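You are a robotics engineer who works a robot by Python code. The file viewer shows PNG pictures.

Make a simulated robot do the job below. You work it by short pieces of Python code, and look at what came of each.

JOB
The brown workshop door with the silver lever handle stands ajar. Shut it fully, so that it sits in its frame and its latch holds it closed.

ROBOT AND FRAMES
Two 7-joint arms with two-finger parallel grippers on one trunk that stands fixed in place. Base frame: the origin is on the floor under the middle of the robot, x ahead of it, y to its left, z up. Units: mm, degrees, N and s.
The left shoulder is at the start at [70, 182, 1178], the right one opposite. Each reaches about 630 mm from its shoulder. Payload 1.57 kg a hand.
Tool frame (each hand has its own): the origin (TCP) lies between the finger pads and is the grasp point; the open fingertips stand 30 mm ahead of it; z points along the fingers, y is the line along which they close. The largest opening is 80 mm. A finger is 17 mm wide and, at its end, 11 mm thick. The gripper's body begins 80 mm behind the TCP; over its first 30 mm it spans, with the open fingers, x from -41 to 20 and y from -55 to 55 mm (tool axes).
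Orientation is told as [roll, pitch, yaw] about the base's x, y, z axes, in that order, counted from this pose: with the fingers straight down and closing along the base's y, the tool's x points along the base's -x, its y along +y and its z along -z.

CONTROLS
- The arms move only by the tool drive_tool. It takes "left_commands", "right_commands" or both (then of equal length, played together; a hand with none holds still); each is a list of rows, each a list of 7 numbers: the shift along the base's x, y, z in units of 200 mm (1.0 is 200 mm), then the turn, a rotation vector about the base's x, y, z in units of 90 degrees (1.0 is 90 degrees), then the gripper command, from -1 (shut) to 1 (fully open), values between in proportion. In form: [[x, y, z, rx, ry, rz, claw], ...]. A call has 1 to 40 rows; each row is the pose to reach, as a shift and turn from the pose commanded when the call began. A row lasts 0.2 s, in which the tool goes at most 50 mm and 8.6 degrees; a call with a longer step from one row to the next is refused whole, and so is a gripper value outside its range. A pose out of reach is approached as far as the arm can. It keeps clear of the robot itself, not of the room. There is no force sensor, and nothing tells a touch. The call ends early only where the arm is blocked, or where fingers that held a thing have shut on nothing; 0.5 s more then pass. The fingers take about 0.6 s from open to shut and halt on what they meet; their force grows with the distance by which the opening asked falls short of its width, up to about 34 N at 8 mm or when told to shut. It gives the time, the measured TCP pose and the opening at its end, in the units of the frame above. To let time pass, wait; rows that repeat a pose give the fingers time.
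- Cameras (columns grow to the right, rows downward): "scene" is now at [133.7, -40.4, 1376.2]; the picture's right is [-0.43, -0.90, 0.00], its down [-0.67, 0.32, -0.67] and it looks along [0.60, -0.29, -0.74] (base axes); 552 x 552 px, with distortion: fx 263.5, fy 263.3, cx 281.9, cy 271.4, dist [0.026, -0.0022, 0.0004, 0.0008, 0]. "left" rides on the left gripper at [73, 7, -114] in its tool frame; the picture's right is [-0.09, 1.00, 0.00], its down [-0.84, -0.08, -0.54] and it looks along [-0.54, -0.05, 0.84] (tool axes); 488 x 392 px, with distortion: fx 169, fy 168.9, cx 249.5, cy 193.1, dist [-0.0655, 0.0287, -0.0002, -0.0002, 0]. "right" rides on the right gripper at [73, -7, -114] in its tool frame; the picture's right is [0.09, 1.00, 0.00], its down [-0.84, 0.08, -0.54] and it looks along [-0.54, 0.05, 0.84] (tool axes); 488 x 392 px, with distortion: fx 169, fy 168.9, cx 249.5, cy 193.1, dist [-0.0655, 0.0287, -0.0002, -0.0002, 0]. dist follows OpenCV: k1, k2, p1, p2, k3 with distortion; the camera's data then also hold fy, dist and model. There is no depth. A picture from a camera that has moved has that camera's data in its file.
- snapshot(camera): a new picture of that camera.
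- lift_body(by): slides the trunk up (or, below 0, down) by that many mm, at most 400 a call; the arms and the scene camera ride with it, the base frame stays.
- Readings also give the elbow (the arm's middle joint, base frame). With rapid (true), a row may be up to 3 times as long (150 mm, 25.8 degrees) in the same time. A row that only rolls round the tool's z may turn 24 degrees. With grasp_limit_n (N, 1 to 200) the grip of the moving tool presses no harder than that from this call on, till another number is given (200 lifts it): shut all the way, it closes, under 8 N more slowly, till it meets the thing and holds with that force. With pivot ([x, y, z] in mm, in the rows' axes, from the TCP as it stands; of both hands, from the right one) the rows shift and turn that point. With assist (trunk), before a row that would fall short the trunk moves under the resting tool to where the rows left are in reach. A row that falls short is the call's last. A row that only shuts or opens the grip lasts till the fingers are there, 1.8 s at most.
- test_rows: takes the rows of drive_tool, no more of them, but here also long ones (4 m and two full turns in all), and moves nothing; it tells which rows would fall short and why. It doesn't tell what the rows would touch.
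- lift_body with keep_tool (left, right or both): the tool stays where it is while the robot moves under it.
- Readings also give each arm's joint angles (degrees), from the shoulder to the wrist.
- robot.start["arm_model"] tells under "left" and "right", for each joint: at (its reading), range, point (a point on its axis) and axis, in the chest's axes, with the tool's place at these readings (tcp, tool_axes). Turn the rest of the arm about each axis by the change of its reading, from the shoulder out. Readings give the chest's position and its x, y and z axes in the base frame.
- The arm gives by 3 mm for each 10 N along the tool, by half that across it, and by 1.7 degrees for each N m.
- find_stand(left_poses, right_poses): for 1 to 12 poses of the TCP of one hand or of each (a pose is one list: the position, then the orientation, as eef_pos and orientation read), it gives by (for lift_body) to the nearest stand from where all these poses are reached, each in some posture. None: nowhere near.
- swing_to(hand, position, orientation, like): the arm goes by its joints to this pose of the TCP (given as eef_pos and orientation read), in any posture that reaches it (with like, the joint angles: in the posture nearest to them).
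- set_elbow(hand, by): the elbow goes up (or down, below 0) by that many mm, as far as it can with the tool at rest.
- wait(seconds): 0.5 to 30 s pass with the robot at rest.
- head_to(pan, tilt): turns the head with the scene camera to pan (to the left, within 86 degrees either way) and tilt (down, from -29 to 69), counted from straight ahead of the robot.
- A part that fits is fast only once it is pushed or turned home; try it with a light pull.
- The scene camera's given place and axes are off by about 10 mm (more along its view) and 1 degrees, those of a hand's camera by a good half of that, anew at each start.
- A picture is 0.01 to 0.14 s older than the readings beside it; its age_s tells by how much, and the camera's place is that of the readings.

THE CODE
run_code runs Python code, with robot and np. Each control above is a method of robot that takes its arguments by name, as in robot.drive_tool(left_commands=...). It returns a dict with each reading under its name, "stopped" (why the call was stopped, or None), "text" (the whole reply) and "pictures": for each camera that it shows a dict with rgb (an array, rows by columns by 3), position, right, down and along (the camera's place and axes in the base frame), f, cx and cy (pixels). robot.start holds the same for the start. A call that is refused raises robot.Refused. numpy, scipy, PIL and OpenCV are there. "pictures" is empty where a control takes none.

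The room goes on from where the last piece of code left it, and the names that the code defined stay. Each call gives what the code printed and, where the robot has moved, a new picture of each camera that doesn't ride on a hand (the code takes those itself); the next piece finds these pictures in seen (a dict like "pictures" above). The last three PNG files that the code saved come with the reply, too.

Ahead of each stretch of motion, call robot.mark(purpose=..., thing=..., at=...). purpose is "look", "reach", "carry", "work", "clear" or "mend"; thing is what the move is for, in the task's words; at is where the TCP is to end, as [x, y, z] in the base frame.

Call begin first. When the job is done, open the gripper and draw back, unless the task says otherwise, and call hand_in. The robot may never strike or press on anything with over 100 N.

Request:
begin()

```text
The code runs in /workdir/runs/start0.
time: 0.0
left_eef_pos: [329.1, -14.4, 1218.4]
left_orientation: [0.1, 0.0, 0.1]
left_finger_gap: 79.8
left_joint angles: [137.8, -8.3, -98.6, 42.3, -45.1, 113.7, -123.1]
left_elbow: [215.3, 130.3, 1333.3]
right_eef_pos: [308.3, -337.6, 1147.5]
right_orientation: [0.0, 0.1, 0.0]
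right_finger_gap: 80.1
right_joint angles: [114.4, -12.8, 72.5, 88.3, 65.2, 111.8, 95.9]
right_elbow: [265.6, -154.2, 1272.6]
trunk travel left (down, up): [-815.0, 125.0]
chest position: [3.7, -0.8, 1177.8]
chest axes: [[1.0, 0.0, -0.0026], [0.0, 1.0, 0.0013], [0.0026, -0.0013, 1.0]]
head pan, tilt: [-25.8, 48.0]
at 0 s; pictures: scene
```

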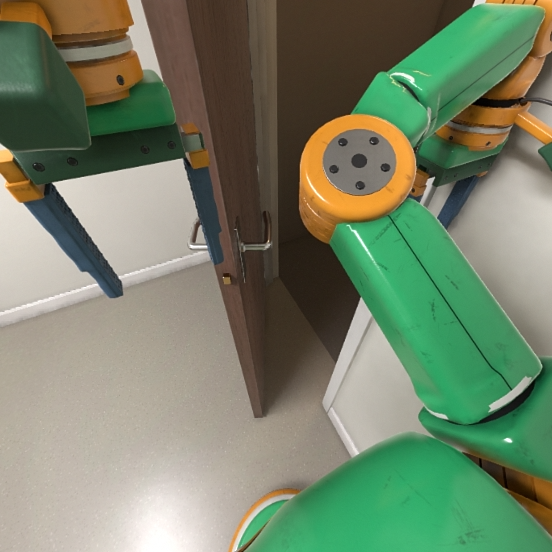

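```python
from PIL import Image
import cv2
print(robot.start.keys())
print(robot.start['arm_model'])
def snap(c, name=None, scale=2):
    r = robot.snapshot(camera=c)
    p = r['pictures'][c]
    im = Image.fromarray(p['rgb']); im = im.resize((im.width*scale, im.height*scale), Image.LANCZOS)
    im.save(name or f'{c}.png')
    return p
S0=snap('scene'); L0=snap('left'); R0=snap('right')
for p in (S0,L0,R0): print({k:v for k,v in p.items() if k!='rgb'})
```

```text
dict_keys(['stopped', 'text', 'time', 'left_eef_pos', 'left_orientation', 'left_finger_gap', 'left_joint angles', 'left_elbow', 'right_eef_pos', 'right_orientation', 'right_finger_gap', 'right_joint angles', 'right_elbow', 'trunk travel left (down, up)', 'chest position', 'chest axes', 'head pan, tilt', 'pictures', 'arm_model'])
{'left': {'at': [137.82, -8.32, -98.57, 42.33, -45.14, 113.66, -123.13], 'range': [[-66.0, 170.0], [-23.0, 147.0], [-147.0, 147.0], [2.0, 144.0], [-164.0, 164.0], [-115.0, 115.0], [-172.0, 172.0]], 'point': [[66.9, 131.3, -0.2], [66.9, 183.5, -0.3], [110.3, 174.1, 47.9], [211.9, 130.2, 155.7], [253.9, 94.8, 196.4], [322.4, -10.1, 252.0], [322.7, -10.2, 197.0]], 'axis': [[0.0, -1.0, 0.0013], [-0.7428, 0.0008, 0.6695], [-0.6624, 0.1438, -0.7352], [0.749, 0.1466, -0.6462], [-0.4997, 0.7653, -0.4056], [0.8367, 0.5476, 0.0025], [-0.0047, 0.0026, 1.0]], 'slides': [False, False, False, False, False, False, False], 'tcp': [323.4, -10.6, 42.0], 'tool_axes': [[-1.0, -0.0013, -0.0047], [-0.0013, 1.0, -0.0026], [0.0047, -0.0026, -1.0]]}, 'right': {'at': [114.35, -12.81, 72.53, 88.32, 65.16, 111.8, 95.86], 'range': [[-66.0, 170.0], [-23.0, 147.0], [-147.0, 147.0], [2.0, 144.0], [-164.0, 164.0], [-115.0, 115.0], [-172.0, 172.0]], 'point': [[66.9, -128.3, 0.1], [66.9, -180.6, 0.2], [125.1, -166.0, 26.7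], [262.2, -152.8, 96.6], [288.1, -206.8, 129.5], [301.0, -333.3, 180.7], [301.2, -333.4, 125.7]], 'axis': [[0.0, -1.0, 0.0013], [0.4147, -0.0011, -0.91], [0.8873, 0.2223, 0.4041], [0.4561, -0.2938, -0.84], [0.0939, -0.9228, 0.3737], [0.9947, 0.1029, 0.004], [0.0042, -0.0022, -1.0]], 'slides': [False, False, False, False, False, False, False], 'tcp': [301.9, -333.7, -29.3], 'tool_axes': [[-1.0, -0.0008, -0.0042], [-0.0008, 1.0, -0.0022], [0.0042, -0.0022, -1.0]]}}
{'position': array([ 133.7,  -40.4, 1376.2]), 'right': array([-0.4345, -0.9007,  0.    ]), 'down': array([-0.6707,  0.3236, -0.6674]), 'along': array([ 0.6011, -0.29  , -0.7447]), 'f': 263.5, 'cx': 281.9, 'cy': 271.4, 'fy': 263.3, 'dist': array([ 0.026 , -0.0022,  0.0004,  0.0008,  0.    ]), 'model': 'radial', 'age_s': 0.088}
{'position': array([ 257.2,   -7.3, 1332.5]), 'right': array([ 9.120e-02,  9.959e-01, -7.000e-04]), 'down': array([ 0.8378, -0.0763,  0.5405]), 'along': array([ 0.5383, -0.0498, -0.8413]), 'f': 169.0, 'cx': 249.5, 'cy': 193.1, 'fy': 168.9, 'dist': array([-0.0655,  0.0287, -0.0002, -0.0002,  0.    ]), 'model': 'radial', 'age_s': 0.071}
{'position': array([ 234.5, -343.8, 1261.4]), 'right': array([-9.350e-02,  9.956e-01,  4.000e-04]), 'down': array([0.8377, 0.0784, 0.5405]), 'along': array([ 0.5381,  0.0509, -0.8413]), 'f': 169.0, 'cx': 249.5, 'cy': 193.1, 'fy': 168.9, 'dist': array([-0.0655,  0.0287, -0.0002, -0.0002,  0.    ]), 'model': 'radial', 'age_s': 0.092}
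at 0 s; pictures: scene.png, left.png, right.png
```

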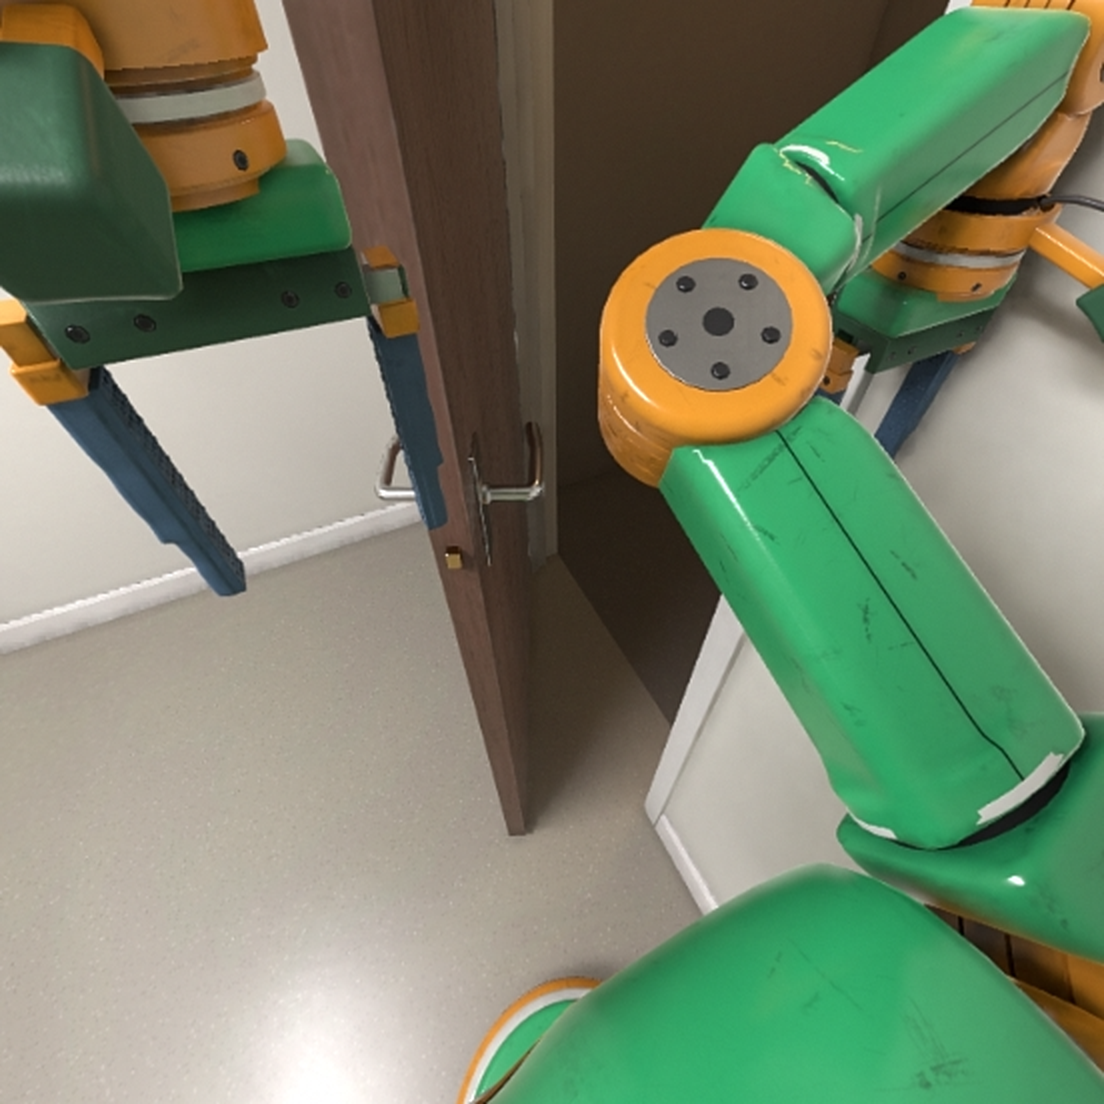

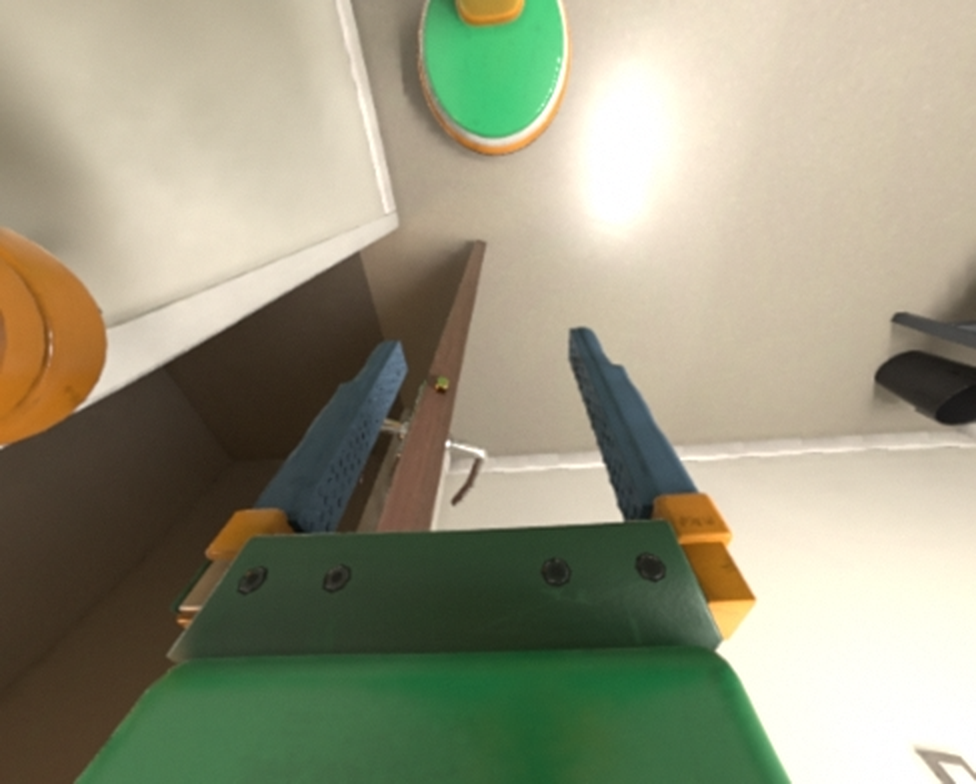

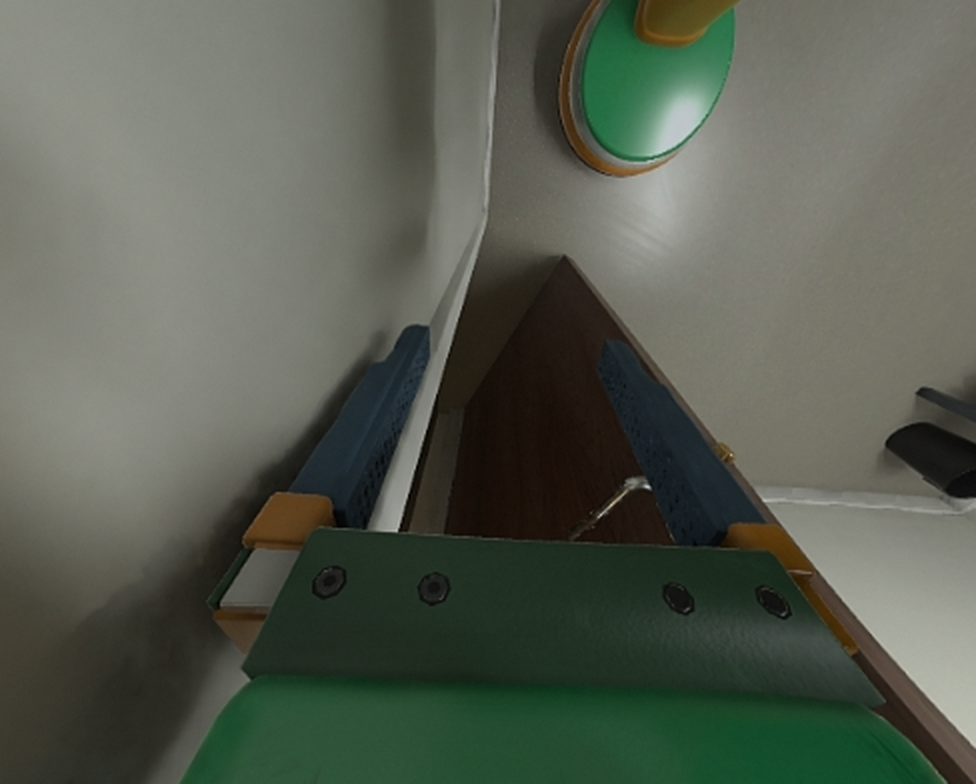

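```python
np.set_printoptions(precision=1, suppress=True)
def ray(p,u,v,s=2):
    u=(u+0.5)/s-0.5; v=(v+0.5)/s-0.5
    K=np.array([[p['f'],0,p['cx']],[0,p['fy'],p['cy']],[0,0,1]])
    x,y=cv2.undistortPoints(np.array([[[u,v]]],float),K,np.array(p['dist']))[0,0]
    d=x*np.array(p['right'])+y*np.array(p['down'])+np.array(p['along'])
    return np.array(p['position']),d/np.linalg.norm(d)
def onz(p,u,v,z=0,s=2):
    o,d=ray(p,u,v,s); return o+d*(z-o[2])/d[2]
def tri(*rs):
    A=np.zeros((3,3));b=np.zeros(3)
    for o,d in rs:
        M=np.eye(3)-np.outer(d,d);A+=M;b+=M@o
    x=np.linalg.solve(A,b)
    return x,[round(float(np.linalg.norm(np.cross(x-o,d))),1) for o,d in rs]
def proj(p,X,s=2):
    X=np.atleast_2d(X)-np.array(p['position'])
    c=np.stack([X@p['right'],X@p['down'],X@p['along']],1)
    K=np.array([[p['f'],0,p['cx']],[0,p['fy'],p['cy']],[0,0,1]])
    uv=cv2.projectPoints(c,np.zeros(3),np.zeros(3),K,np.array(p['dist']))[0][:,0]
    return (uv+0.5)*s-0.5
def crop(p,box,name,k=6):
    im=Image.fromarray(p['rgb']).crop(box); im=im.resize((im.width*k,im.height*k),Image.BICUBIC); im.save(name)
print('door bottom',onz(S0,509,835),onz(S0,526,834),onz(L0,486,241),onz(L0,474,240),onz(R0,565,255))
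print('near casing',onz(S0,645,808),onz(S0,655,826),onz(L0,398,226),onz(L0,396,212),onz(R0,487,222))
print('wall base',onz(S0,703,912),onz(L0,352,0),onz(R0,500,0))
print('far jamb',onz(S0,557,553),onz(S0,531,570),onz(R0,465,408),onz(R0,440,412))
print('thresh',onz(S0,670,724),onz(L0,360,254),onz(L0,383,338))
print('latch',tri(ray(S0,453,558),ray(L0,441,384),ray(R0,726,454)))
print('handle elbow room',tri(ray(S0,383,492),ray(L0,482,454)))
print('handle tip room',tri(ray(S0,397,442),ray(L0,457,500)))
print('handle elbow back',tri(ray(S0,537,492),ray(R0,634,484)))
crop(S0,(170,190,300,310),'a.png',8);crop(L0,(170,160,270,270),'b.png',8)
```

```text
door bottom [478. -63.   0.] [462.6 -99.5   0. ] [466.5 -77.5   0. ] [ 458.8 -121.3    0. ] [461.1 -86.3   0. ]
near casing [ 389.9 -379.2    0. ] [ 346.6 -379.8    0. ] [ 383.5 -390.7    0. ] [ 337.2 -386.7    0. ] [ 379.4 -372.4    0. ]
wall base [ 163.2 -383.     0. ] [-186.  -374.6    0. ] [-153.1 -378.1    0. ]
far jamb [1215.  -534.1    0. ] [1184.7 -423.4    0. ] [1172.9 -415.5    0. ] [1207.2 -531.1    0. ]
thresh [ 537.5 -548.6    0. ] [ 464.8 -559.3    0. ] [ 814.8 -565.     0. ]
latch (array([ 453. ,  -87.6, 1013.7]), [4.1, 3.6, 1.0])
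handle elbow room (array([ 512.8,  -48.1, 1062.5]), [2.7, 2.7])
handle tip room (array([ 534.5,  -74.1, 1099. ]), [7.0, 7.0])
handle elbow back (array([ 487.9, -181.5, 1028. ]), [0.9, 0.9])
at 0 s; pictures: a.png, b.png
```

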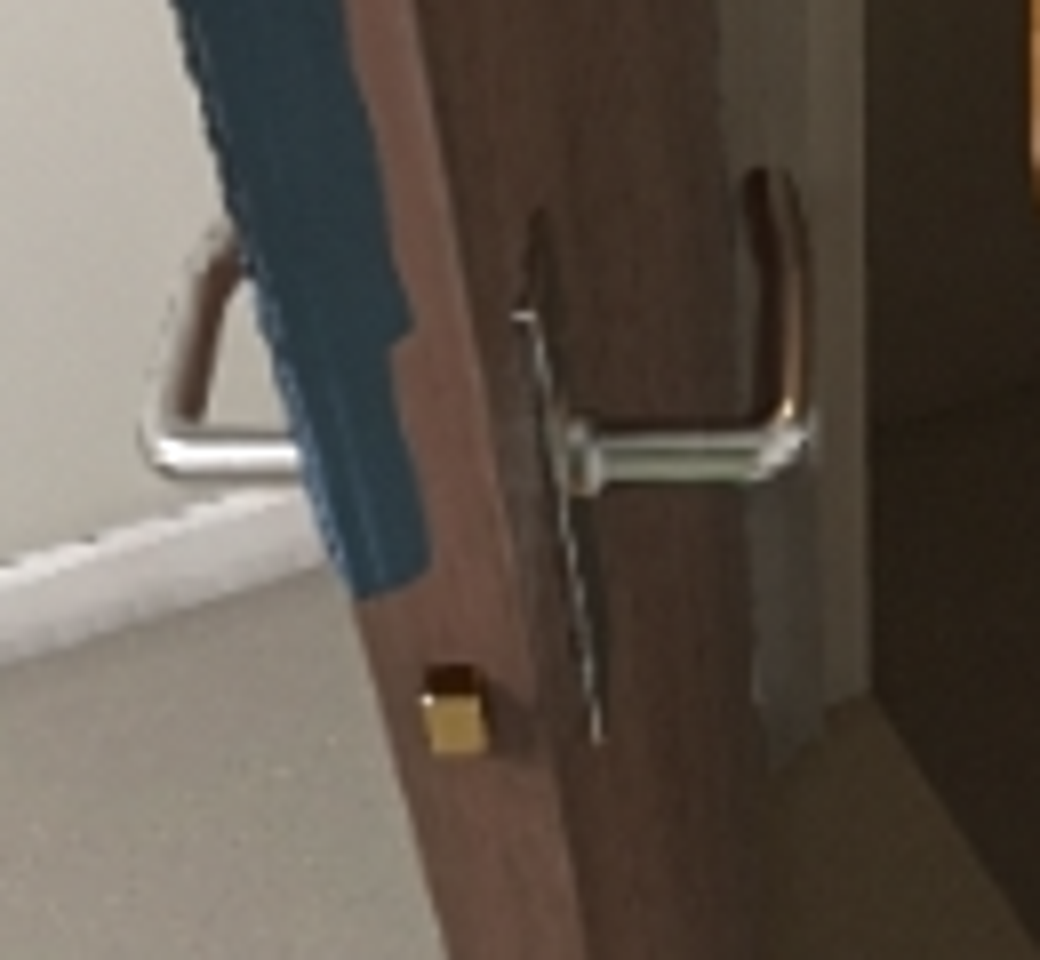

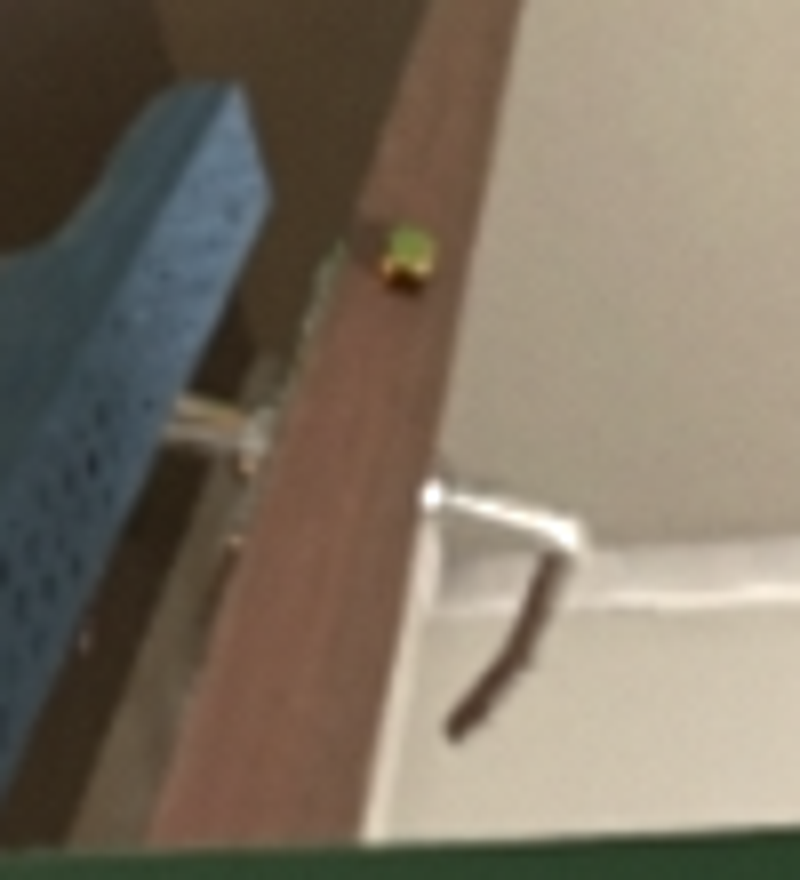

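```python
def avg(c,n=8):
    ps=[robot.snapshot(camera=c)['pictures'][c] for _ in range(n)]
    p=dict(ps[-1]); p['rgb']=np.mean([q['rgb'].astype(float) for q in ps],0).round().astype(np.uint8); return p
S0=avg('scene');R0=avg('right');L0=avg('left')
def crop(p,box,name,k=6,g=1.0):
    a=(255*(p['rgb']/255.)**g).astype(np.uint8)
    im=Image.fromarray(a).crop(box); im=im.resize((im.width*k,im.height*k),Image.BICUBIC); im.save(name)
crop(R0,(275,200,385,285),'a.png',10,0.6);crop(S0,(210,262,245,297),'b.png',24,0.7);crop(R0,(170,90,300,280),'c.png',6,0.6)
print(robot.snapshot(camera='scene')['text'])
```

```text
taken
at 0 s; pictures: a.png, b.png, c.png
```

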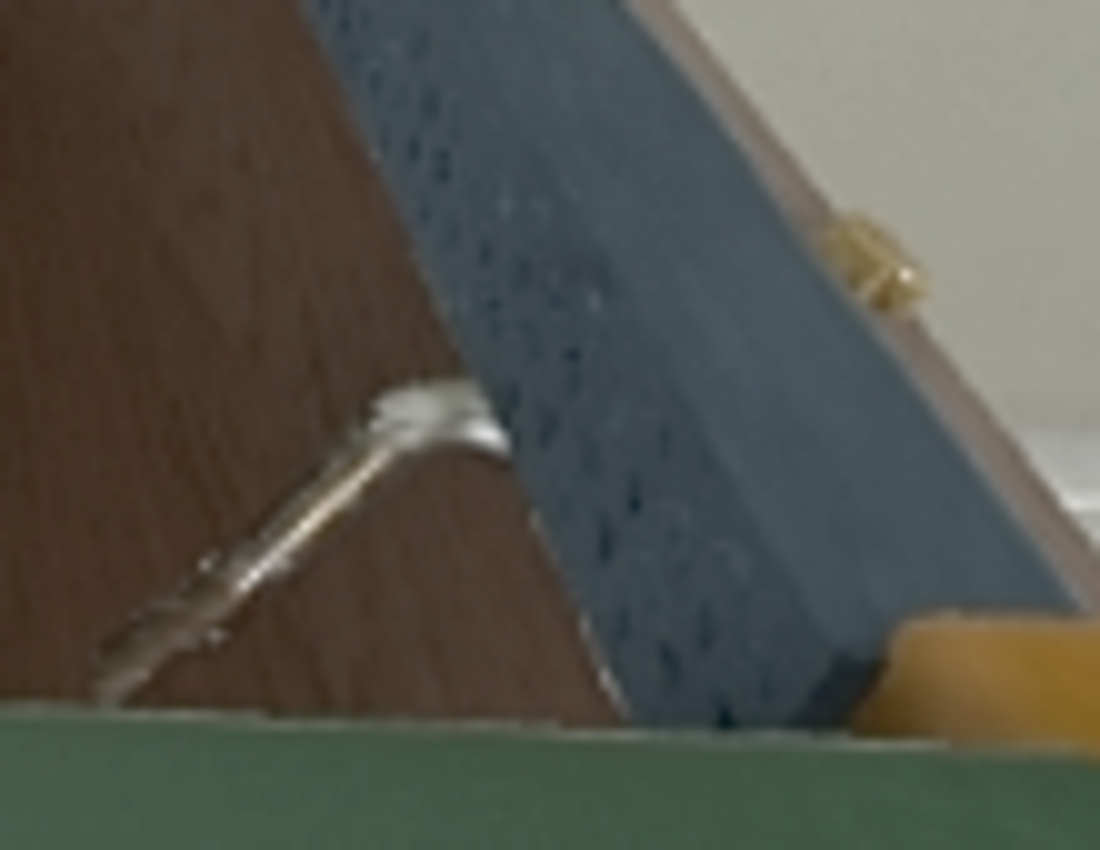

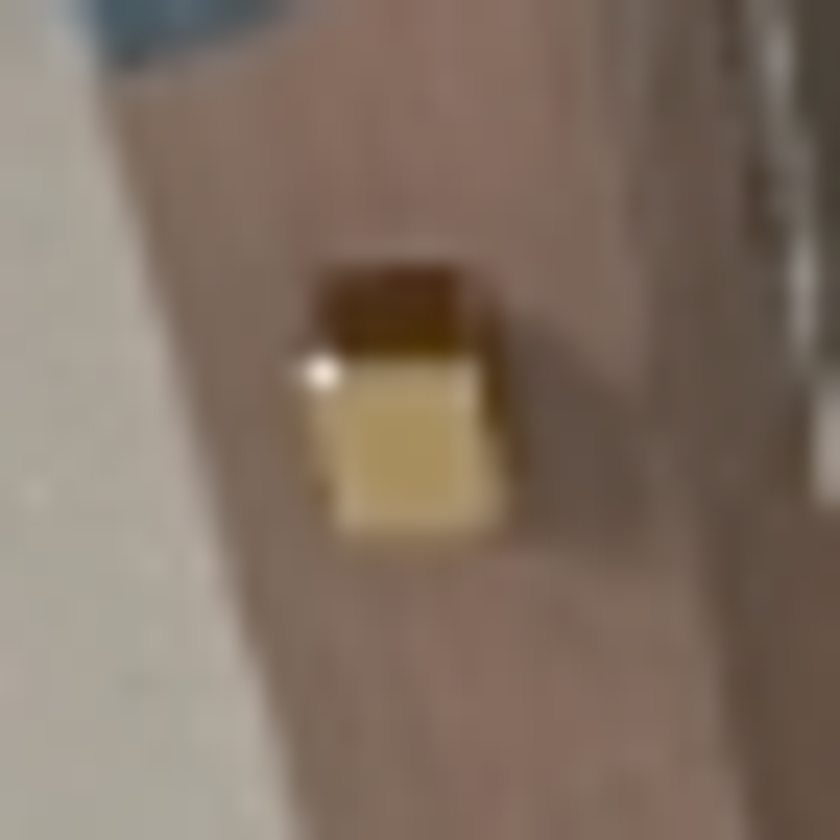

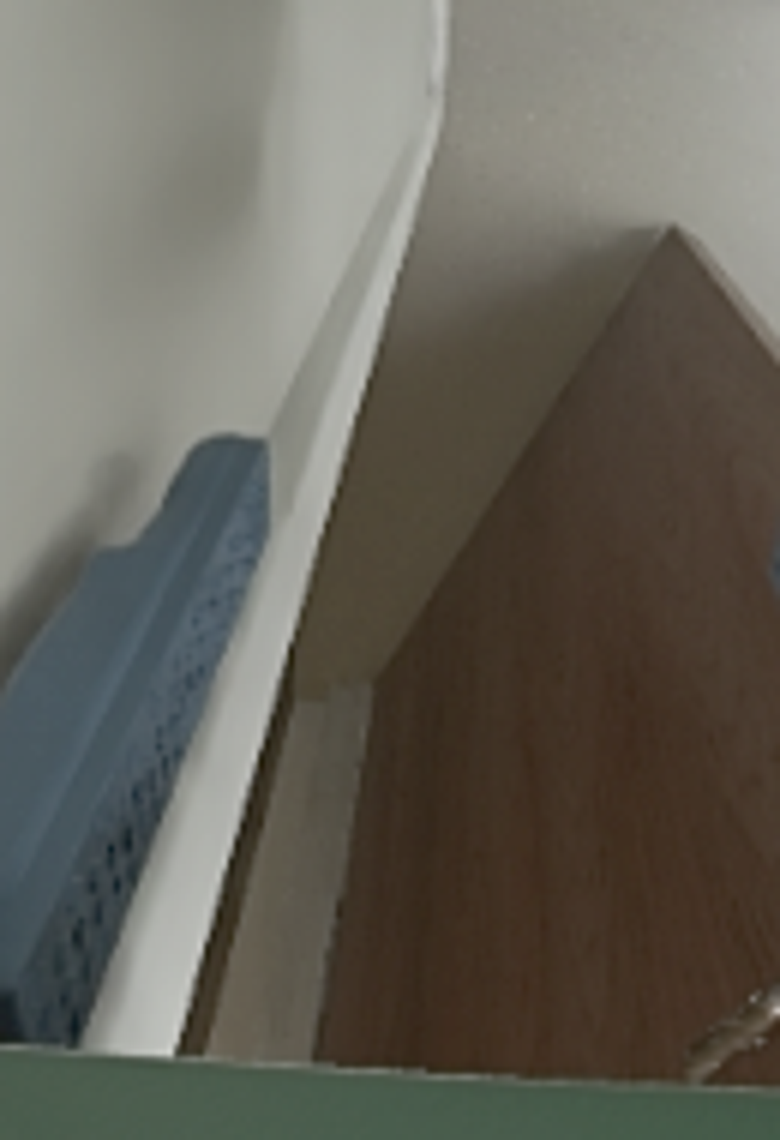

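```python
from scipy.spatial.transform import Rotation as Rot, Slerp
from scipy.optimize import least_squares
AM=robot.start['arm_model']
R00=np.diag([-1.,1,-1])
def ori2R(o): return Rot.from_euler('xyz',o,degrees=True).as_matrix()@R00
def R2ori(R): return Rot.from_matrix(R@R00.T).as_euler('xyz',degrees=True)
CH=np.array(robot.start['chest position']); CA=np.array(robot.start['chest axes']).T
def fk(h,q,ch=None):
    m=AM[h]; R=np.eye(3); t=np.zeros(3); pts=[]
    ch=CH if ch is None else ch
    for i in range(7):
        p=np.array(m['point'][i]); a=np.array(m['axis'][i]); a=a/np.linalg.norm(a)
        pts.append(R@p+t)
        Ri=Rot.from_rotvec(a*np.radians(q[i]-m['at'][i])).as_matrix()
        t=R@(p-Ri@p)+t; R=R@Ri
    P=R@np.array(m['tcp'])+t
    return CA@P+ch, CA@R@np.array(m['tool_axes']).T, np.array([CA@p+ch for p in pts])
def ik(h,P,R,q0,ch=None,w=0.02):
    lo,hi=np.array(AM[h]['range']).T
    def f(q):
        p,r,_=fk(h,q,ch); return np.r_[p-P,np.degrees(Rot.from_matrix(r@R.T).as_rotvec())*3,w*(q-q0)]
    s=least_squares(f,np.clip(q0,lo+.1,hi-.1),bounds=(lo,hi)); return s.x,np.linalg.norm(s.fun[:6])
def Rside(az,pitch=0):
    a=np.radians(az);p=np.radians(pitch)
    z=np.array([np.cos(a)*np.cos(p),np.sin(a)*np.cos(p),-np.sin(p)]); x=np.array([-np.sin(a),np.cos(a),0]); return np.stack([x,np.cross(z,x),z],1)
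q0=np.array(robot.start['right_joint angles'])
print(fk('right',q0))
P0=np.array(robot.start['right_eef_pos']);Rr0=ori2R(robot.start['right_orientation'])
def row(P,R,g,Pb,Rb): return list((np.array(P)-Pb)/200)+list(np.degrees(Rot.from_matrix(R@Rb.T).as_rotvec())/90)+[g]
for P,az in [((470,-35,1030),-35),((470,-35,1030),-45),((420,-280,1030),-45),((535,-270,1030),-45),((530,-333,1030),-40)]:
  for flip in (0,1):
    R=Rside(az)@(np.diag([-1,-1,1]) if flip else np.eye(3))
    q,e=ik('right',np.array(P),R,q0); print(P,az,flip,q,round(e,1),fk('right',q)[2][[3,5]].ravel(), np.degrees(Rot.from_matrix(R@Rr0.T).magnitude()).round())
    print('   ',robot.test_rows(right_commands=[row(P,R,1,P0,Rr0)]))
```

```text
(array([ 305.7, -334.6, 1147.6]), array([[-1., -0.,  0.],
       [-0.,  1., -0.],
       [-0., -0., -1.]]), array([[  70.6, -129.1, 1177.6],
       [  70.6, -181.4, 1177.6],
       [ 128.8, -166.8, 1204. ],
       [ 266.1, -153.8, 1273.7],
       [ 292. , -207.8, 1306.5],
       [ 305. , -334.3, 1357.6],
       [ 305.1, -334.4, 1302.6]]))
(470, -35, 1030) -35 0 [109.7 -23.  147.  117.1 164.   93.5 131.8] 210.2 [ 270.7 -107.3 1229.2  300.  -230.5 1070.7] 142.0
    {'stopped': None, 'text': "right hand would fall short: row 1 (row 1: the arm would meet the robot's body; short by 231.0 mm and 91.0 degrees; the last pose is in reach with the trunk moved by -50.0 mm; with assist the robot looks for a place from which the rows are in reach)", 'right hand would fall short': "row 1 (row 1: the arm would meet the robot's body; short by 231.0 mm and 91.0 degrees; the last pose is in reach with the trunk moved by -50.0 mm; with assist the robot looks for a place from which the rows are in reach)", 'pictures': {}}
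(470, -35, 1030) -35 1 [ 30.4 -23.  -51.2  63.9 100.6  90.9 170.1] 0.0 [ 181.1  -80.  1017.2  297.9   85.4 1030. ] 102.0
    {'stopped': None, 'text': "right hand would fall short: row 1 (row 1: the arm would meet the robot's body; short by 303.0 mm and 86.0 degrees; another posture of the arm reaches the last pose; with assist the robot looks for a place from which the rows are in reach)", 'right hand would fall short': "row 1 (row 1: the arm would meet the robot's body; short by 303.0 mm and 86.0 degrees; another posture of the arm reaches the last pose; with assist the robot looks for a place from which the rows are in reach)", 'pictures': {}}
(470, -35, 1030) -45 0 [112.3 -23.  147.  119.4 164.   89.5 135. ] 234.1 [ 268.1 -107.3 1238.3  296.8 -231.9 1080.8] 149.0
    {'stopped': None, 'text': "right hand would fall short: row 1 (row 1: the arm would meet the robot's body; short by 253.0 mm and 103.0 degrees; no clear posture reaches the last pose from here; it does with the tool turned by [8.0, 7.0, 11.0] degrees about the base axes; with assist the robot looks for a place from which the rows are in reach)", 'right hand would fall short': "row 1 (row 1: the arm would meet the robot's body; short by 253.0 mm and 103.0 degrees; no clear posture reaches the last pose from here; it does with the tool turned by [8.0, 7.0, 11.0] degrees about the base axes; with assist the robot looks for a place from which the rows are in reach)", 'pictures': {}}
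(470, -35, 1030) -45 1 [ 40.4 -23.  -59.4  57.1 114.  103.5 172. ] 16.2 [ 204.7  -78.3 1037.5  308.    96.3 1039.7] 98.0
    {'stopped': None, 'text': "right hand would fall short: row 1 (row 1: the arm would meet the robot's body; short by 303.0 mm and 82.0 degrees; no clear posture reaches the last pose from here; it does with the tool turned by [7.0, 8.0, 11.0] degrees about the base axes; with assist the robot looks for a place from which the rows are in reach)", 'right hand would fall short': "row 1 (row 1: the arm would meet the robot's body; short by 303.0 mm and 82.0 degrees; no clear posture reaches the last pose from here; it does with the tool turned by [7.0, 8.0, 11.0] degrees about the base axes; with assist the robot looks for a place from which the rows are in reach)", 'pictures': {}}
(420, -280, 1030) -45 0 [130.4 -23.  139.7 140.6 164.   63.4 144.8] 116.6 [ 239.1 -109.4 1298.6  239.6 -251.3 1153.6] 149.0
    {'stopped': None, 'text': 'right hand would fall short: row 1 (row 1: joint 2, 4, 6 at its end (1 is at the shoulder); short by 87.0 mm and 75.0 degrees; another posture of the arm reaches the last pose; with assist the robot looks for a place from which the rows are in reach)', 'right hand would fall short': 'row 1 (row 1: joint 2, 4, 6 at its end (1 is at the shoulder); short by 87.0 mm and 75.0 degrees; another posture of the arm reaches the last pose; with assist the robot looks for a place from which the rows are in reach)', 'pictures': {}}
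(420, -280, 1030) -45 1 [ -3.5 -12.6  -5.3 118.3 100.   49.  145.6] 0.0 [  79.8 -131.8  963.9  271.5 -131.5 1030.1] 98.0
    {'stopped': None, 'text': "right hand would fall short: row 1 (row 1: the arm would meet the robot's body; short by 112.0 mm and 64.0 degrees; another posture of the arm reaches the last pose; with assist the robot looks for a place from which the rows are in reach)", 'right hand would fall short': "row 1 (row 1: the arm would meet the robot's body; short by 112.0 mm and 64.0 degrees; another posture of the arm reaches the last pose; with assist the robot looks for a place from which the rows are in reach)", 'pictures': {}}
(535, -270, 1030) -45 0 [ 77.9 -13.7 113.    2.  164.  -69.5 172. ] 84.9 [ 281.  -149.7 1123.5  471.2  -88.  1088.8] 149.0
    {'stopped': None, 'text': "right hand would fall short: row 1 (row 1: the arm would meet the robot's body; short by 96.0 mm and 54.0 degrees; another posture of the arm reaches the last pose; with assist the robot looks for a place from which the rows are in reach)", 'right hand would fall short': "row 1 (row 1: the arm would meet the robot's body; short by 96.0 mm and 54.0 degrees; another posture of the arm reaches the last pose; with assist the robot looks for a place from which the rows are in reach)", 'pictures': {}}
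(535, -270, 1030) -45 1 [ 28.2 -23.   14.5  78.5  78.   37.9 160.7] 0.0 [ 185.8 -101.1 1008.7  386.5 -121.5 1030.1] 98.0
    {'stopped': None, 'text': "right hand would fall short: row 1 (row 1: the arm would meet the robot's body; short by 167.0 mm and 62.0 degrees; another posture of the arm reaches the last pose; with assist the robot looks for a place from which the rows are in reach)", 'right hand would fall short': "row 1 (row 1: the arm would meet the robot's body; short by 167.0 mm and 62.0 degrees; another posture of the arm reaches the last pose; with assist the robot looks for a place from which the rows are in reach)", 'pictures': {}}
(530, -333, 1030) -40 0 [102.9 -23.  122.3  86.7 164.   21.  172. ] 85.4 [ 276.5 -113.5 1212.5  395.2 -255.8 1130. ] 145.0
    {'stopped': None, 'text': 'right hand would fall short: row 1 (row 1: joint 3, 5 at its end (1 is at the shoulder); short by 74.0 mm and 43.0 degrees; another posture of the arm reaches the last pose; with assist the robot looks for a place from which the rows are in reach)', 'right hand would fall short': 'row 1 (row 1: joint 3, 5 at its end (1 is at the shoulder); short by 74.0 mm and 43.0 degrees; another posture of the arm reaches the last pose; with assist the robot looks for a place from which the rows are in reach)', 'pictures': {}}
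(530, -333, 1030) -40 1 [ 29.7 -23.   33.5  88.  104.7  15.  129.7] 0.0 [ 189.  -107.4 1008.1  369.1 -198.  1030.1] 100.0
    {'stopped': None, 'text': "right hand would fall short: row 1 (row 1: the arm would meet the robot's body; short by 151.0 mm and 61.0 degrees; another posture of the arm reaches the last pose; with assist the robot looks for a place from which the rows are in reach)", 'right hand would fall short': "row 1 (row 1: the arm would meet the robot's body; short by 151.0 mm and 61.0 degrees; another posture of the arm reaches the last pose; with assist the robot looks for a place from which the rows are in reach)", 'pictures': {}}
at 0 s; pictures: scene
```

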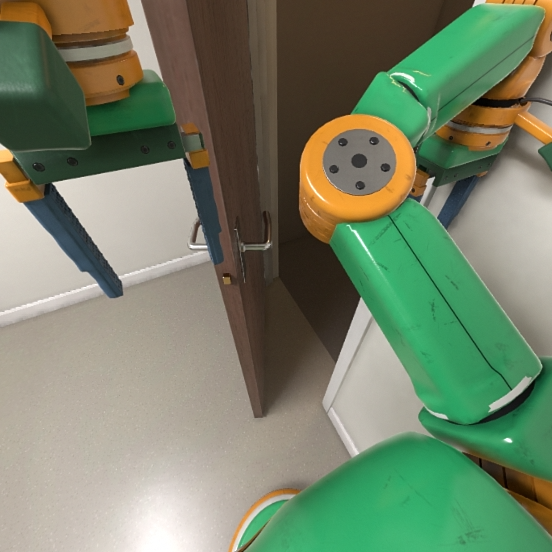

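```python
HG=np.array([1212.,-405.]); W=812; TH=40
def uv(th):
    t=np.radians(th); return np.array([-np.cos(t),np.sin(t),0]),np.array([np.sin(t),np.cos(t),0])
def dpt(th,s,n,z):
    u,nn=uv(th); return np.r_[HG,z]+u*(W-s)+nn*n   # s from free edge, n out of room face
print(dpt(24.5,0,0,0),dpt(24.5,-10,-20,0),dpt(24.5,60,-92,0))
def spheres(h,q,ch=None):
    P,R,pts=fk(h,q,ch); S=[]
    for y in (-45,45):
        for z in (25,0,-30,-60): S.append((*(P+R@[0,y,z]),10 if z>-40 else 14))
    for y in (-35,0,35): S.append((*(P+R@[-10,y,-100]),32))
    S.append((*(P+R@[80,-7,-125]),32)); S.append((*(P+R@[0,0,-150]),42)); S.append((*pts[5],45))
    for t in (.25,.5,.75): S.append((*(pts[3]*(1-t)+pts[5]*t),42))
    S.append((*pts[3],52))
    return np.array(S)
def boxd(p,lo,hi):
    d=np.maximum(lo-p,p-hi); return np.linalg.norm(np.maximum(d,0),axis=-1)+np.minimum(d.max(-1),0)
LS=spheres('left',np.array(robot.start['left_joint angles']))
def clear(q,th=24.5,ch=None):
    S=spheres('right',q,ch); p=S[:,:3]; r=S[:,3]
    wall=min((boxd(p[:,:2],np.array([-2000,-550]),np.array([390,-398]))-r).min(),(boxd(p[:,:2],np.array([338,-550]),np.array([392,-380]))-r).min())
    u,n=uv(th); rel=p-np.r_[HG,0]; loc=np.stack([W-rel@u,rel@n,p[:,2]],1)
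    door=(boxd(loc[:,:2],np.array([-8,-40]),np.array([W,0]))-r).min()
    lev=(boxd(loc,np.array([50,-100,1020]),np.array([190,60,1040]))-r).min()
    dz=0 if ch is None else ch-CH
    left=(np.linalg.norm(p[:,None]-LS[None,:,:3]-dz,axis=2)-r[:,None]-LS[None,:,3]).min()
    return np.array([wall,door,lev,left])
print('start',clear(q0))
qn=np.array([25,-15,-30,75,90,70,-20.])
for P,az,pit in [((470,-30,1000),-30,0),((470,-30,980),-30,20),((440,-30,960),-25,30),((400,-40,960),-20,30),((400,-40,930),-20,45),((400,-100,1000),-30,30),((400,-60,1000),-30,20),((440,-30,900),-25,40)]:
    R=Rside(az,pit); q,e=ik('right',np.array(P),R,qn)
    C=np.array([clear(q0+(q-q0)*t) for t in np.linspace(0,1,41)])
    print(P,az,pit,q,round(e,1),'min clr',C.min(0),C.argmin(0), robot.find_stand(right_poses=[list(P)+list(R2ori(R))])['text'])
```

```text
[473.1 -68.3   0. ] [455.7 -82.3   0. ] [ 489.6 -176.9    0. ]
start [ -7.  138.5 209.5  49.3]
(470, -30, 1000) -30 0 [ 22.3 -23.  -46.2  63.8  92.2  80.6  -5.5] 0.0 min clr [-40.9 -44.4 -15.8  10.1] [ 9 29 35 23] by: 0.0
(470, -30, 980) -30 20 [ 25.8 -23.  -44.3  74.6 115.3  87.1 -20.9] 0.0 min clr [-33.4 -47.6 -14.2  -5.5] [10 29 34 27] by: 0.0
(440, -30, 960) -25 30 [ 14.7 -23.  -41.   91.  119.2  85.9 -34.7] 0.0 min clr [-35.6 -44.7 -15.    0.8] [10 30 32 29] by: None
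(400, -40, 960) -20 30 [ -0.6 -20.4 -43.7 108.7 115.8  81.2 -44.3] 0.0 min clr [-44.2 -22.1   4.2   1. ] [10 30 35 28] by: -200.0
(400, -40, 930) -20 45 [  5.6 -23.  -36.2 106.4 129.5  90.6 -50.7] 0.0 min clr [-34.  -36.5   7.3  -1.2] [10 31 35 30] by: 0.0
(400, -100, 1000) -30 30 [  3.3 -22.6 -37.3 118.4 113.   88.8 -53.2] 0.0 min clr [-35.8  -7.7  27.5 -11.6] [11 32 38 30] by: -100.0
(400, -60, 1000) -30 20 [  1.6 -23.  -45.7 105.1 100.8  84.  -37.2] 0.0 min clr [-41.  -19.   10.9  -7.8] [10 30 33 28] by: -200.0
(440, -30, 900) -25 40 [ 14.7 -23.  -35.   83.1 127.   82.  -32.2] 0.0 min clr [-35.3 -47.5 -17.1  20.3] [ 9 30 30 27] by: 0.0
at 0 s; pictures: scene
```

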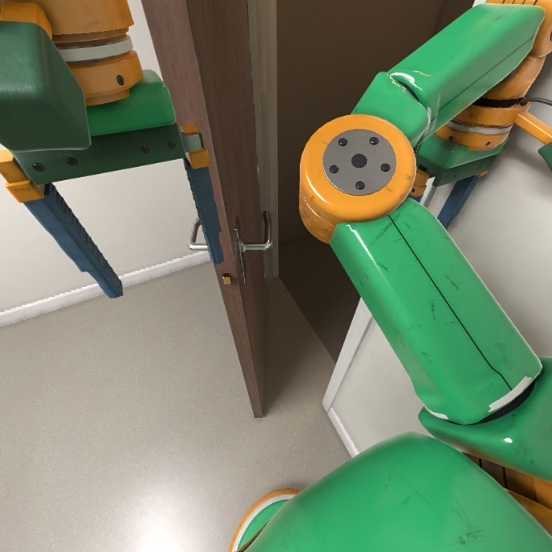

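```python
from scipy.optimize import minimize
import time
def bez(Cs,t):
    Cs=[np.array(c,float) for c in Cs]
    while len(Cs)>1: Cs=[a*(1-t)+b*t for a,b in zip(Cs,Cs[1:])]
    return Cs[0]
def sm(t): return t*t*(3-2*t)
def follow(poses,q,th=24.5,ch=None,pr=False):
    out=[]
    for i,(P,R) in enumerate(poses):
        q,e=ik('right',P,R,q,ch); t=th[i] if np.ndim(th) else th
        c=clear(q,t,ch); out.append(np.r_[c,e])
        if pr: print(i+1,P,q,round(e,1),c,fk('right',q,ch)[2][3])
    return np.array(out),q
def reachposes(Pe,Re,c1,c2,n=20,pw=1.3):
    sl=Slerp([0,1],Rot.from_matrix([Rr0,Re]))
    return [(bez([P0,c1,c2,Pe],t),sl(t**pw).as_matrix()) for t in np.linspace(0,1,n+1)[1:]]
for Pe,az,pit,c1,c2 in [((462,-25,1020),-28,10,(350,-230,1060),(380,-20,980)),((462,-25,980),-28,20,(350,-230,1040),(380,-20,940)),((462,-25,940),-28,20,(350,-230,1020),(380,-20,900)),((462,-25,1020),-28,10,(400,-230,1060),(400,0,980))]:
    ps=reachposes(np.array(Pe),Rside(az,pit),c1,c2,24)
    o,q=follow(ps,q0); print(Pe,o.min(0),o[:,4].max(),q)
    print(robot.test_rows(right_commands=[row(P,R,1,P0,Rr0) for P,R in ps])['text'])
```

```text
(462, -25, 1020) [-5.5 -8.  -6.5 11.8  0. ] 196.414775639783 [104.9 -23.  147.  114.1 164.   94.4 135.3]
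right hand would fall short: row 8, 9, 10, 11, 12, 13, 14, 15, 16, 17, 18, 19, 20, 21, 22, 23, 24 (row 8: the arm would meet the robot's body; short by 18.0 mm and 4.0 degrees; another posture of the arm reaches the last pose; with assist the robot looks for a place from which the rows are in reach)
(462, -25, 980) [ -5.6 -18.4   1.3   9.9   0. ] 190.34196489037328 [ 98.1 -23.  147.  103.9 164.   83.6 143.4]
right hand would fall short: row 7, 8, 9, 10, 11, 12, 13, 14, 15, 16, 17, 18, 19, 20, 21, 22, 23, 24 (row 7: the arm would meet the robot's body; short by 6.0 mm and 1.0 degrees; another posture of the arm reaches the last pose; with assist the robot looks for a place from which the rows are in reach)
(462, -25, 940) [ -5.6 -28.7  17.6   9.8   0. ] 185.29135193023447 [ 91.9 -23.  147.   93.3 164.   73.7 146.1]
right hand would fall short: row 7, 8, 9, 10, 11, 12, 13, 14, 15, 16, 17, 18, 19, 20, 21, 22, 23, 24 (row 7: the arm would meet the robot's body; short by 5.0 mm and 1.0 degrees; another posture of the arm reaches the last pose; with assist the robot looks for a place from which the rows are in reach)
(462, -25, 1020) [ -8.9 -10.6  -7.5  11.7   0. ] 196.41477562415804 [104.9 -23.  147.  114.1 164.   94.4 135.3]
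right hand would fall short: row 8, 9, 10, 11, 12, 13, 14, 15, 16, 17, 18, 19, 20, 21, 22, 23, 24 (row 8: the arm would meet the robot's body; short by 21.0 mm and 5.0 degrees; another posture of the arm reaches the last pose; with assist the robot looks for a place from which the rows are in reach)
at 0 s; pictures: scene
```

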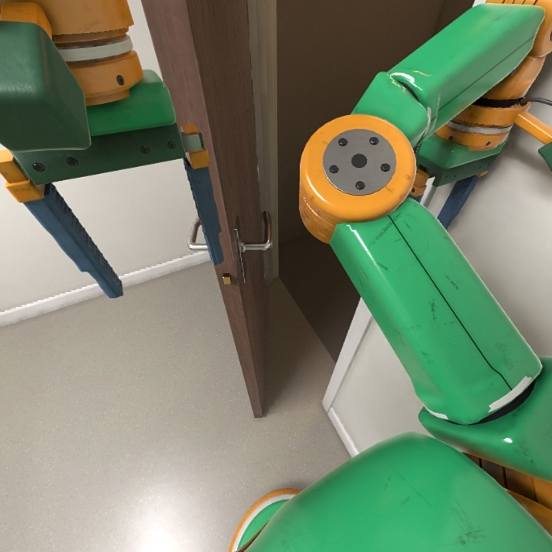

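```python
def rodr(a,th):
    K=np.array([[0,-a[2],a[1]],[a[2],0,-a[0]],[-a[1],a[0],0]])
    return np.eye(3)+np.sin(th)[:,None,None]*K+(1-np.cos(th))[:,None,None]*(K@K)
def fkb(Q,h='right'):
    m=AM[h];N=len(Q);R=np.tile(np.eye(3),(N,1,1));t=np.zeros((N,3));pts=[]
    for i in range(7):
        p=np.array(m['point'][i]); a=np.array(m['axis'][i]); a/=np.linalg.norm(a)
        pts.append(R@p+t); Ri=rodr(a,np.radians(Q[:,i]-m['at'][i]))
        t=np.einsum('nij,nj->ni',R,p-Ri@p)+t; R=R@Ri
    return (R@np.array(m['tcp'])+t)@CA.T+CH, CA@R@np.array(m['tool_axes']).T, np.stack(pts,1)@CA.T+CH
TS=np.array([[0,y,z,10 if z>-40 else 14] for y in(-45,45) for z in (25,0,-30,-60)]+[[-10,y,-100,32] for y in(-35,0,35)]+[[80,-7,-125,32],[0,0,-150,42]],float)
def clearb(Q,th=24.5):
    P,R,pts=fkb(Q)
    p=np.concatenate([P[:,None]+np.einsum('nij,kj->nki',R,TS[:,:3]),np.stack([pts[:,3]*(1-t)+pts[:,5]*t for t in(0,.25,.5,.75,1)],1)],1)
    r=np.r_[TS[:,3],52,42,42,42,45]
    wall=np.minimum(boxd(p[...,:2],np.array([-2000,-550]),np.array([390,-405])),boxd(p[...,:2],np.array([338,-550]),np.array([392,-388])))-r
    u,n=uv(th); rel=p-np.r_[HG,0]; loc=np.stack([W-rel@u,rel@n,p[...,2]],-1)
    door=boxd(loc[...,:2],np.array([-8,-40]),np.array([W,0]))-r
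    lev=boxd(loc,np.array([50,-100,1020]),np.array([190,60,1040]))-r
    left=(np.linalg.norm(p[:,:,None]-LS[None,None,:,:3],axis=-1)-LS[:,3]).min(-1)-r
    body=np.linalg.norm(p[...,:2]-[20,0],axis=-1)-110-r
    return np.stack([c.min(1) for c in(wall,door,lev,left,body)],1),P,R,pts
T=np.linspace(0,1,31)
from scipy.special import comb
def bmat(n,T): return np.stack([comb(n,k)*T**k*(1-T)**(n-k) for k in range(n+1)],1)
lo,hi=np.array(AM['right']['range']).T; lo2=lo+6;hi2=hi-4; lo2[1]=-16
def plan(Pe,Re):
    qe,_=ik('right',Pe,Re,qn)
    B=bmat(4,T)
    def f(x):
        C=np.vstack([q0,x.reshape(4,7)]);Q=B@C
        c,P,R,pts=clearb(Q)
        need=np.tile([40,22,20,45,20.],(len(T),1)); need[:,0]=np.minimum(40,T*300)
        return np.r_[np.maximum(need-c,0).ravel()*2,np.diff(Q,axis=0).ravel()*1.0,np.diff(P,axis=0).ravel()*.5,(np.maximum(lo2-Q,0)+np.maximum(Q-hi2,0)).ravel()*5,(P[-1]-Pe)*10,np.degrees(Rot.from_matrix(R[-1]@Re.T).as_rotvec())*30]
    x0=np.array([q0+(qe-q0)*t for t in(.25,.5,.75,1)]); x0[:3,5]=110
    s=least_squares(f,x0.ravel(),max_nfev=60)
    return B@np.vstack([q0,s.x.reshape(4,7)])
PL={}
for Pe,az,pit in [((470,-28,970),-22,25),((470,-28,1100),-22,10),((475,-30,930),-22,40),((460,-22,1030),-22,10)]:
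    Q=plan(np.array(Pe,float),Rside(az,pit)); c,P,R,pts=clearb(Q); PL[Pe]=Q
    print(Pe,c[3:].min(0),'len',np.linalg.norm(np.diff(P,axis=0),axis=1).sum().round())
    for i in range(0,31,5): print('  ',Q[i],P[i],pts[i,5],pts[i,3])
    print(robot.test_rows(right_commands=[row(p,r,1,P0,Rr0) for p,r in zip(P[1:],R[1:])])['text'])
```

```text
(470, -28, 970) [27.6 19.4 24.2 42.7 19.4] len 712.0
   [114.4 -12.8  72.5  88.3  65.2 111.8  95.9] [ 305.7 -334.6 1147.6] [ 305.  -334.3 1357.6] [ 266.1 -153.8 1273.7]
   [ 63.2 -15.6  35.9 109.3  36.3 111.8  20.2] [ 153.6 -311.3 1145.7] [ 330.7 -259.3 1246. ] [ 269.8 -135.3 1097.4]
   [ 39.4 -16.3  10.1 100.7  45.  111.1  11. ] [ 224.  -310.5 1145.5] [ 372.2 -162.2 1158.7] [ 221.3 -123.7 1028.7]
   [ 27.4 -14.1 -15.8  94.4  66.3 111.   14.4] [ 320.  -273.6 1103.7] [ 356.5  -66.9 1096.6] [ 186.4 -122.  1000.7]
   [ 20.4  -9.9 -43.3 100.8  87.6 110.7   4.5] [ 373.2 -185.  1063.4] [ 284.3    5.  1072. ] [ 159.8 -128.9  983.9]
   [ 20.1  -6.  -64.3 108.8 109.4 107.7 -16.2] [ 389.5  -73.  1030.2] [ 212.9   34.6 1066.9] [ 153.7 -138.4  978.9]
   [ 37.2  -7.  -61.5  85.9 144.6  97.6 -16.9] [469.9 -28.  970. ] [ 293.5   43.4 1058.7] [ 208.6 -135.1 1013.1]
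right hand would fall short: row 7, 8, 9, 10, 11, 12, 13, 14, 15, 16, 17, 18, 19, 20, 21, 22, 23, 24, 25, 26, 27, 28, 29, 30 (row 7: the arm would meet the robot's body; short by 14.0 mm and 11.0 degrees; another posture of the arm reaches the last pose; with assist the robot looks for a place from which the rows are in reach)
(470, -28, 1100) [27.2 17.3 18.3 18.4 19.5] len 767.0
   [114.4 -12.8  72.5  88.3  65.2 111.8  95.9] [ 305.7 -334.6 1147.6] [ 305.  -334.3 1357.6] [ 266.1 -153.8 1273.7]
   [136.2 -16.5  95.4  81.8  65.3 111.4 142.1] [ 353.5 -262.1 1196. ] [ 307.1 -313.5 1394.3] [ 221.4 -140.5 1331.8]
   [117.6 -14.6  82.3  69.1  88.2 111.2 141.8] [ 426.4 -265.  1165.3] [ 369.8 -297.1 1364.9] [ 261.4 -147.6 1280.9]
   [ 76.8 -12.   43.7  71.5 106.7 111.  108.3] [ 421.8 -323.7 1049. ] [ 422.9 -257.5 1248.3] [ 285.4 -150.9 1143.9]
   [ 35.3 -10.8  -6.3  91.2 112.5 110.9  57. ] [ 405.  -283.1  999.8] [ 384.3 -112.6 1120.7] [ 212.5 -137.9 1015.7]
   [ 18.3 -10.1 -50.4 111.5 115.6 110.9   6.2] [ 391.2 -108.5 1006.6] [ 244.5   13.3 1094.7] [ 150.7 -125.9  980.8]
   [ 54.4  -6.2 -67.8  96.5 144.7 111.2 -23.6] [ 470.   -28.  1098.8] [ 278.1   49.5 1134. ] [ 250.3 -137.1 1059.4]
right hand would fall short: row 18, 19, 20, 21, 22, 23, 24, 25, 26, 27, 28, 29, 30 (row 18: the arm would meet the robot's body; short by 5.0 mm and 8.0 degrees; another posture of the arm reaches the last pose; with assist the robot looks for a place from which the rows are in reach)
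(475, -30, 930) [17.9 13.9 16.8 43.4 15.3] len 699.0
   [114.4 -12.8  72.5  88.3  65.2 111.8  95.9] [ 305.7 -334.6 1147.6] [ 305.  -334.3 1357.6] [ 266.1 -153.8 1273.7]
   [ 61.2 -19.9  48.4  70.1  65.9 113.9  47.7] [ 293.5 -327.  1019.9] [ 435.5 -220.2 1131.9] [ 262.8 -122.7 1089. ]
   [ 56.2 -17.7  45.4  61.1  86.3 111.9  40.4] [ 326.3 -309.7  945.7] [ 443.4 -207.2 1086.7] [ 256.3 -130.2 1072.2]
   [ 52.9 -13.3  30.8  69.9 104.5 110.8  46.5] [ 368.7 -323.   955.7] [ 435.1 -212.4 1121.4] [ 253.8 -142.4 1063. ]
   [ 34.9 -10.4  -4.5  91.2 114.4 111.2  46. ] [ 401.5 -287.2  989.6] [ 385.5 -121.4 1117.5] [ 211.8 -140.2 1014.5]
   [ 16.2  -9.3 -46.2 105.7 125.  109.1  26.3] [ 393.  -108.6  952.7] [ 262.4    7.1 1069.6] [ 144.8 -130.1  977.4]
   [ 40.5  -6.8 -56.2  80.3 161.   96.  -18. ] [474.9 -29.9 930. ] [ 325.6   30.4 1064.8] [ 219.4 -137.1 1022.3]
right hand would fall short: row 18, 19, 20, 21, 22, 23, 24, 25, 26, 27, 28, 29, 30 (row 18: the arm would meet the robot's body; short by 11.0 mm and 6.0 degrees; another posture of the arm reaches the last pose; with assist the robot looks for a place from which the rows are in reach)
(460, -22, 1030) [27.9 19.4 47.3 37.3 19.6] len 637.0
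   [114.4 -12.8  72.5  88.3  65.2 111.8  95.9] [ 305.7 -334.6 1147.6] [ 305.  -334.3 1357.6] [ 266.1 -153.8 1273.7]
   [ 67.1 -14.8  29.9 114.   43.9 111.7 111. ] [ 165.2 -321.5 1146.8] [ 308.4 -245.3 1280.2] [ 275.4 -136.3 1112.3]
   [ 39.6 -16.    7.5 104.6  45.5 110.8  85.2] [ 218.2 -308.9 1150.8] [ 362.1 -157.4 1172. ] [ 221.9 -123.8 1029.2]
   [ 25.6 -15.4 -14.5  91.1  58.1 110.9  47.1] [ 307.4 -265.5 1110.4] [ 358.9  -64.4 1078.7] [ 180.5 -118.   998.3]
   [ 20.8 -13.2 -41.5  87.8  74.7 110.9  14. ] [ 363.3 -178.6 1076.5] [ 300.9   19.  1042.4] [ 160.7 -117.1  987.9]
   [ 22.5 -11.1 -64.   93.5  94.2 107.1  -8.2] [ 391.6  -75.1 1060.7] [ 232.5   61.1 1044. ] [ 160.1 -119.6  986.8]
   [ 29.3 -12.2 -58.3  90.4 120.5  92.5 -24.8] [ 459.9  -21.9 1030. ] [ 268.2   55.6 1066.4] [ 183.4 -116.6 1000.7]
right hand would fall short: row 16, 17, 18, 19, 20, 21, 22, 23, 24 (row 16: the arm would meet the robot's body; short by 21.0 mm and 11.0 degrees; another posture of the arm reaches the last pose; with assist the robot looks for a place from which the rows are in reach)
at 0 s; pictures: scene
```

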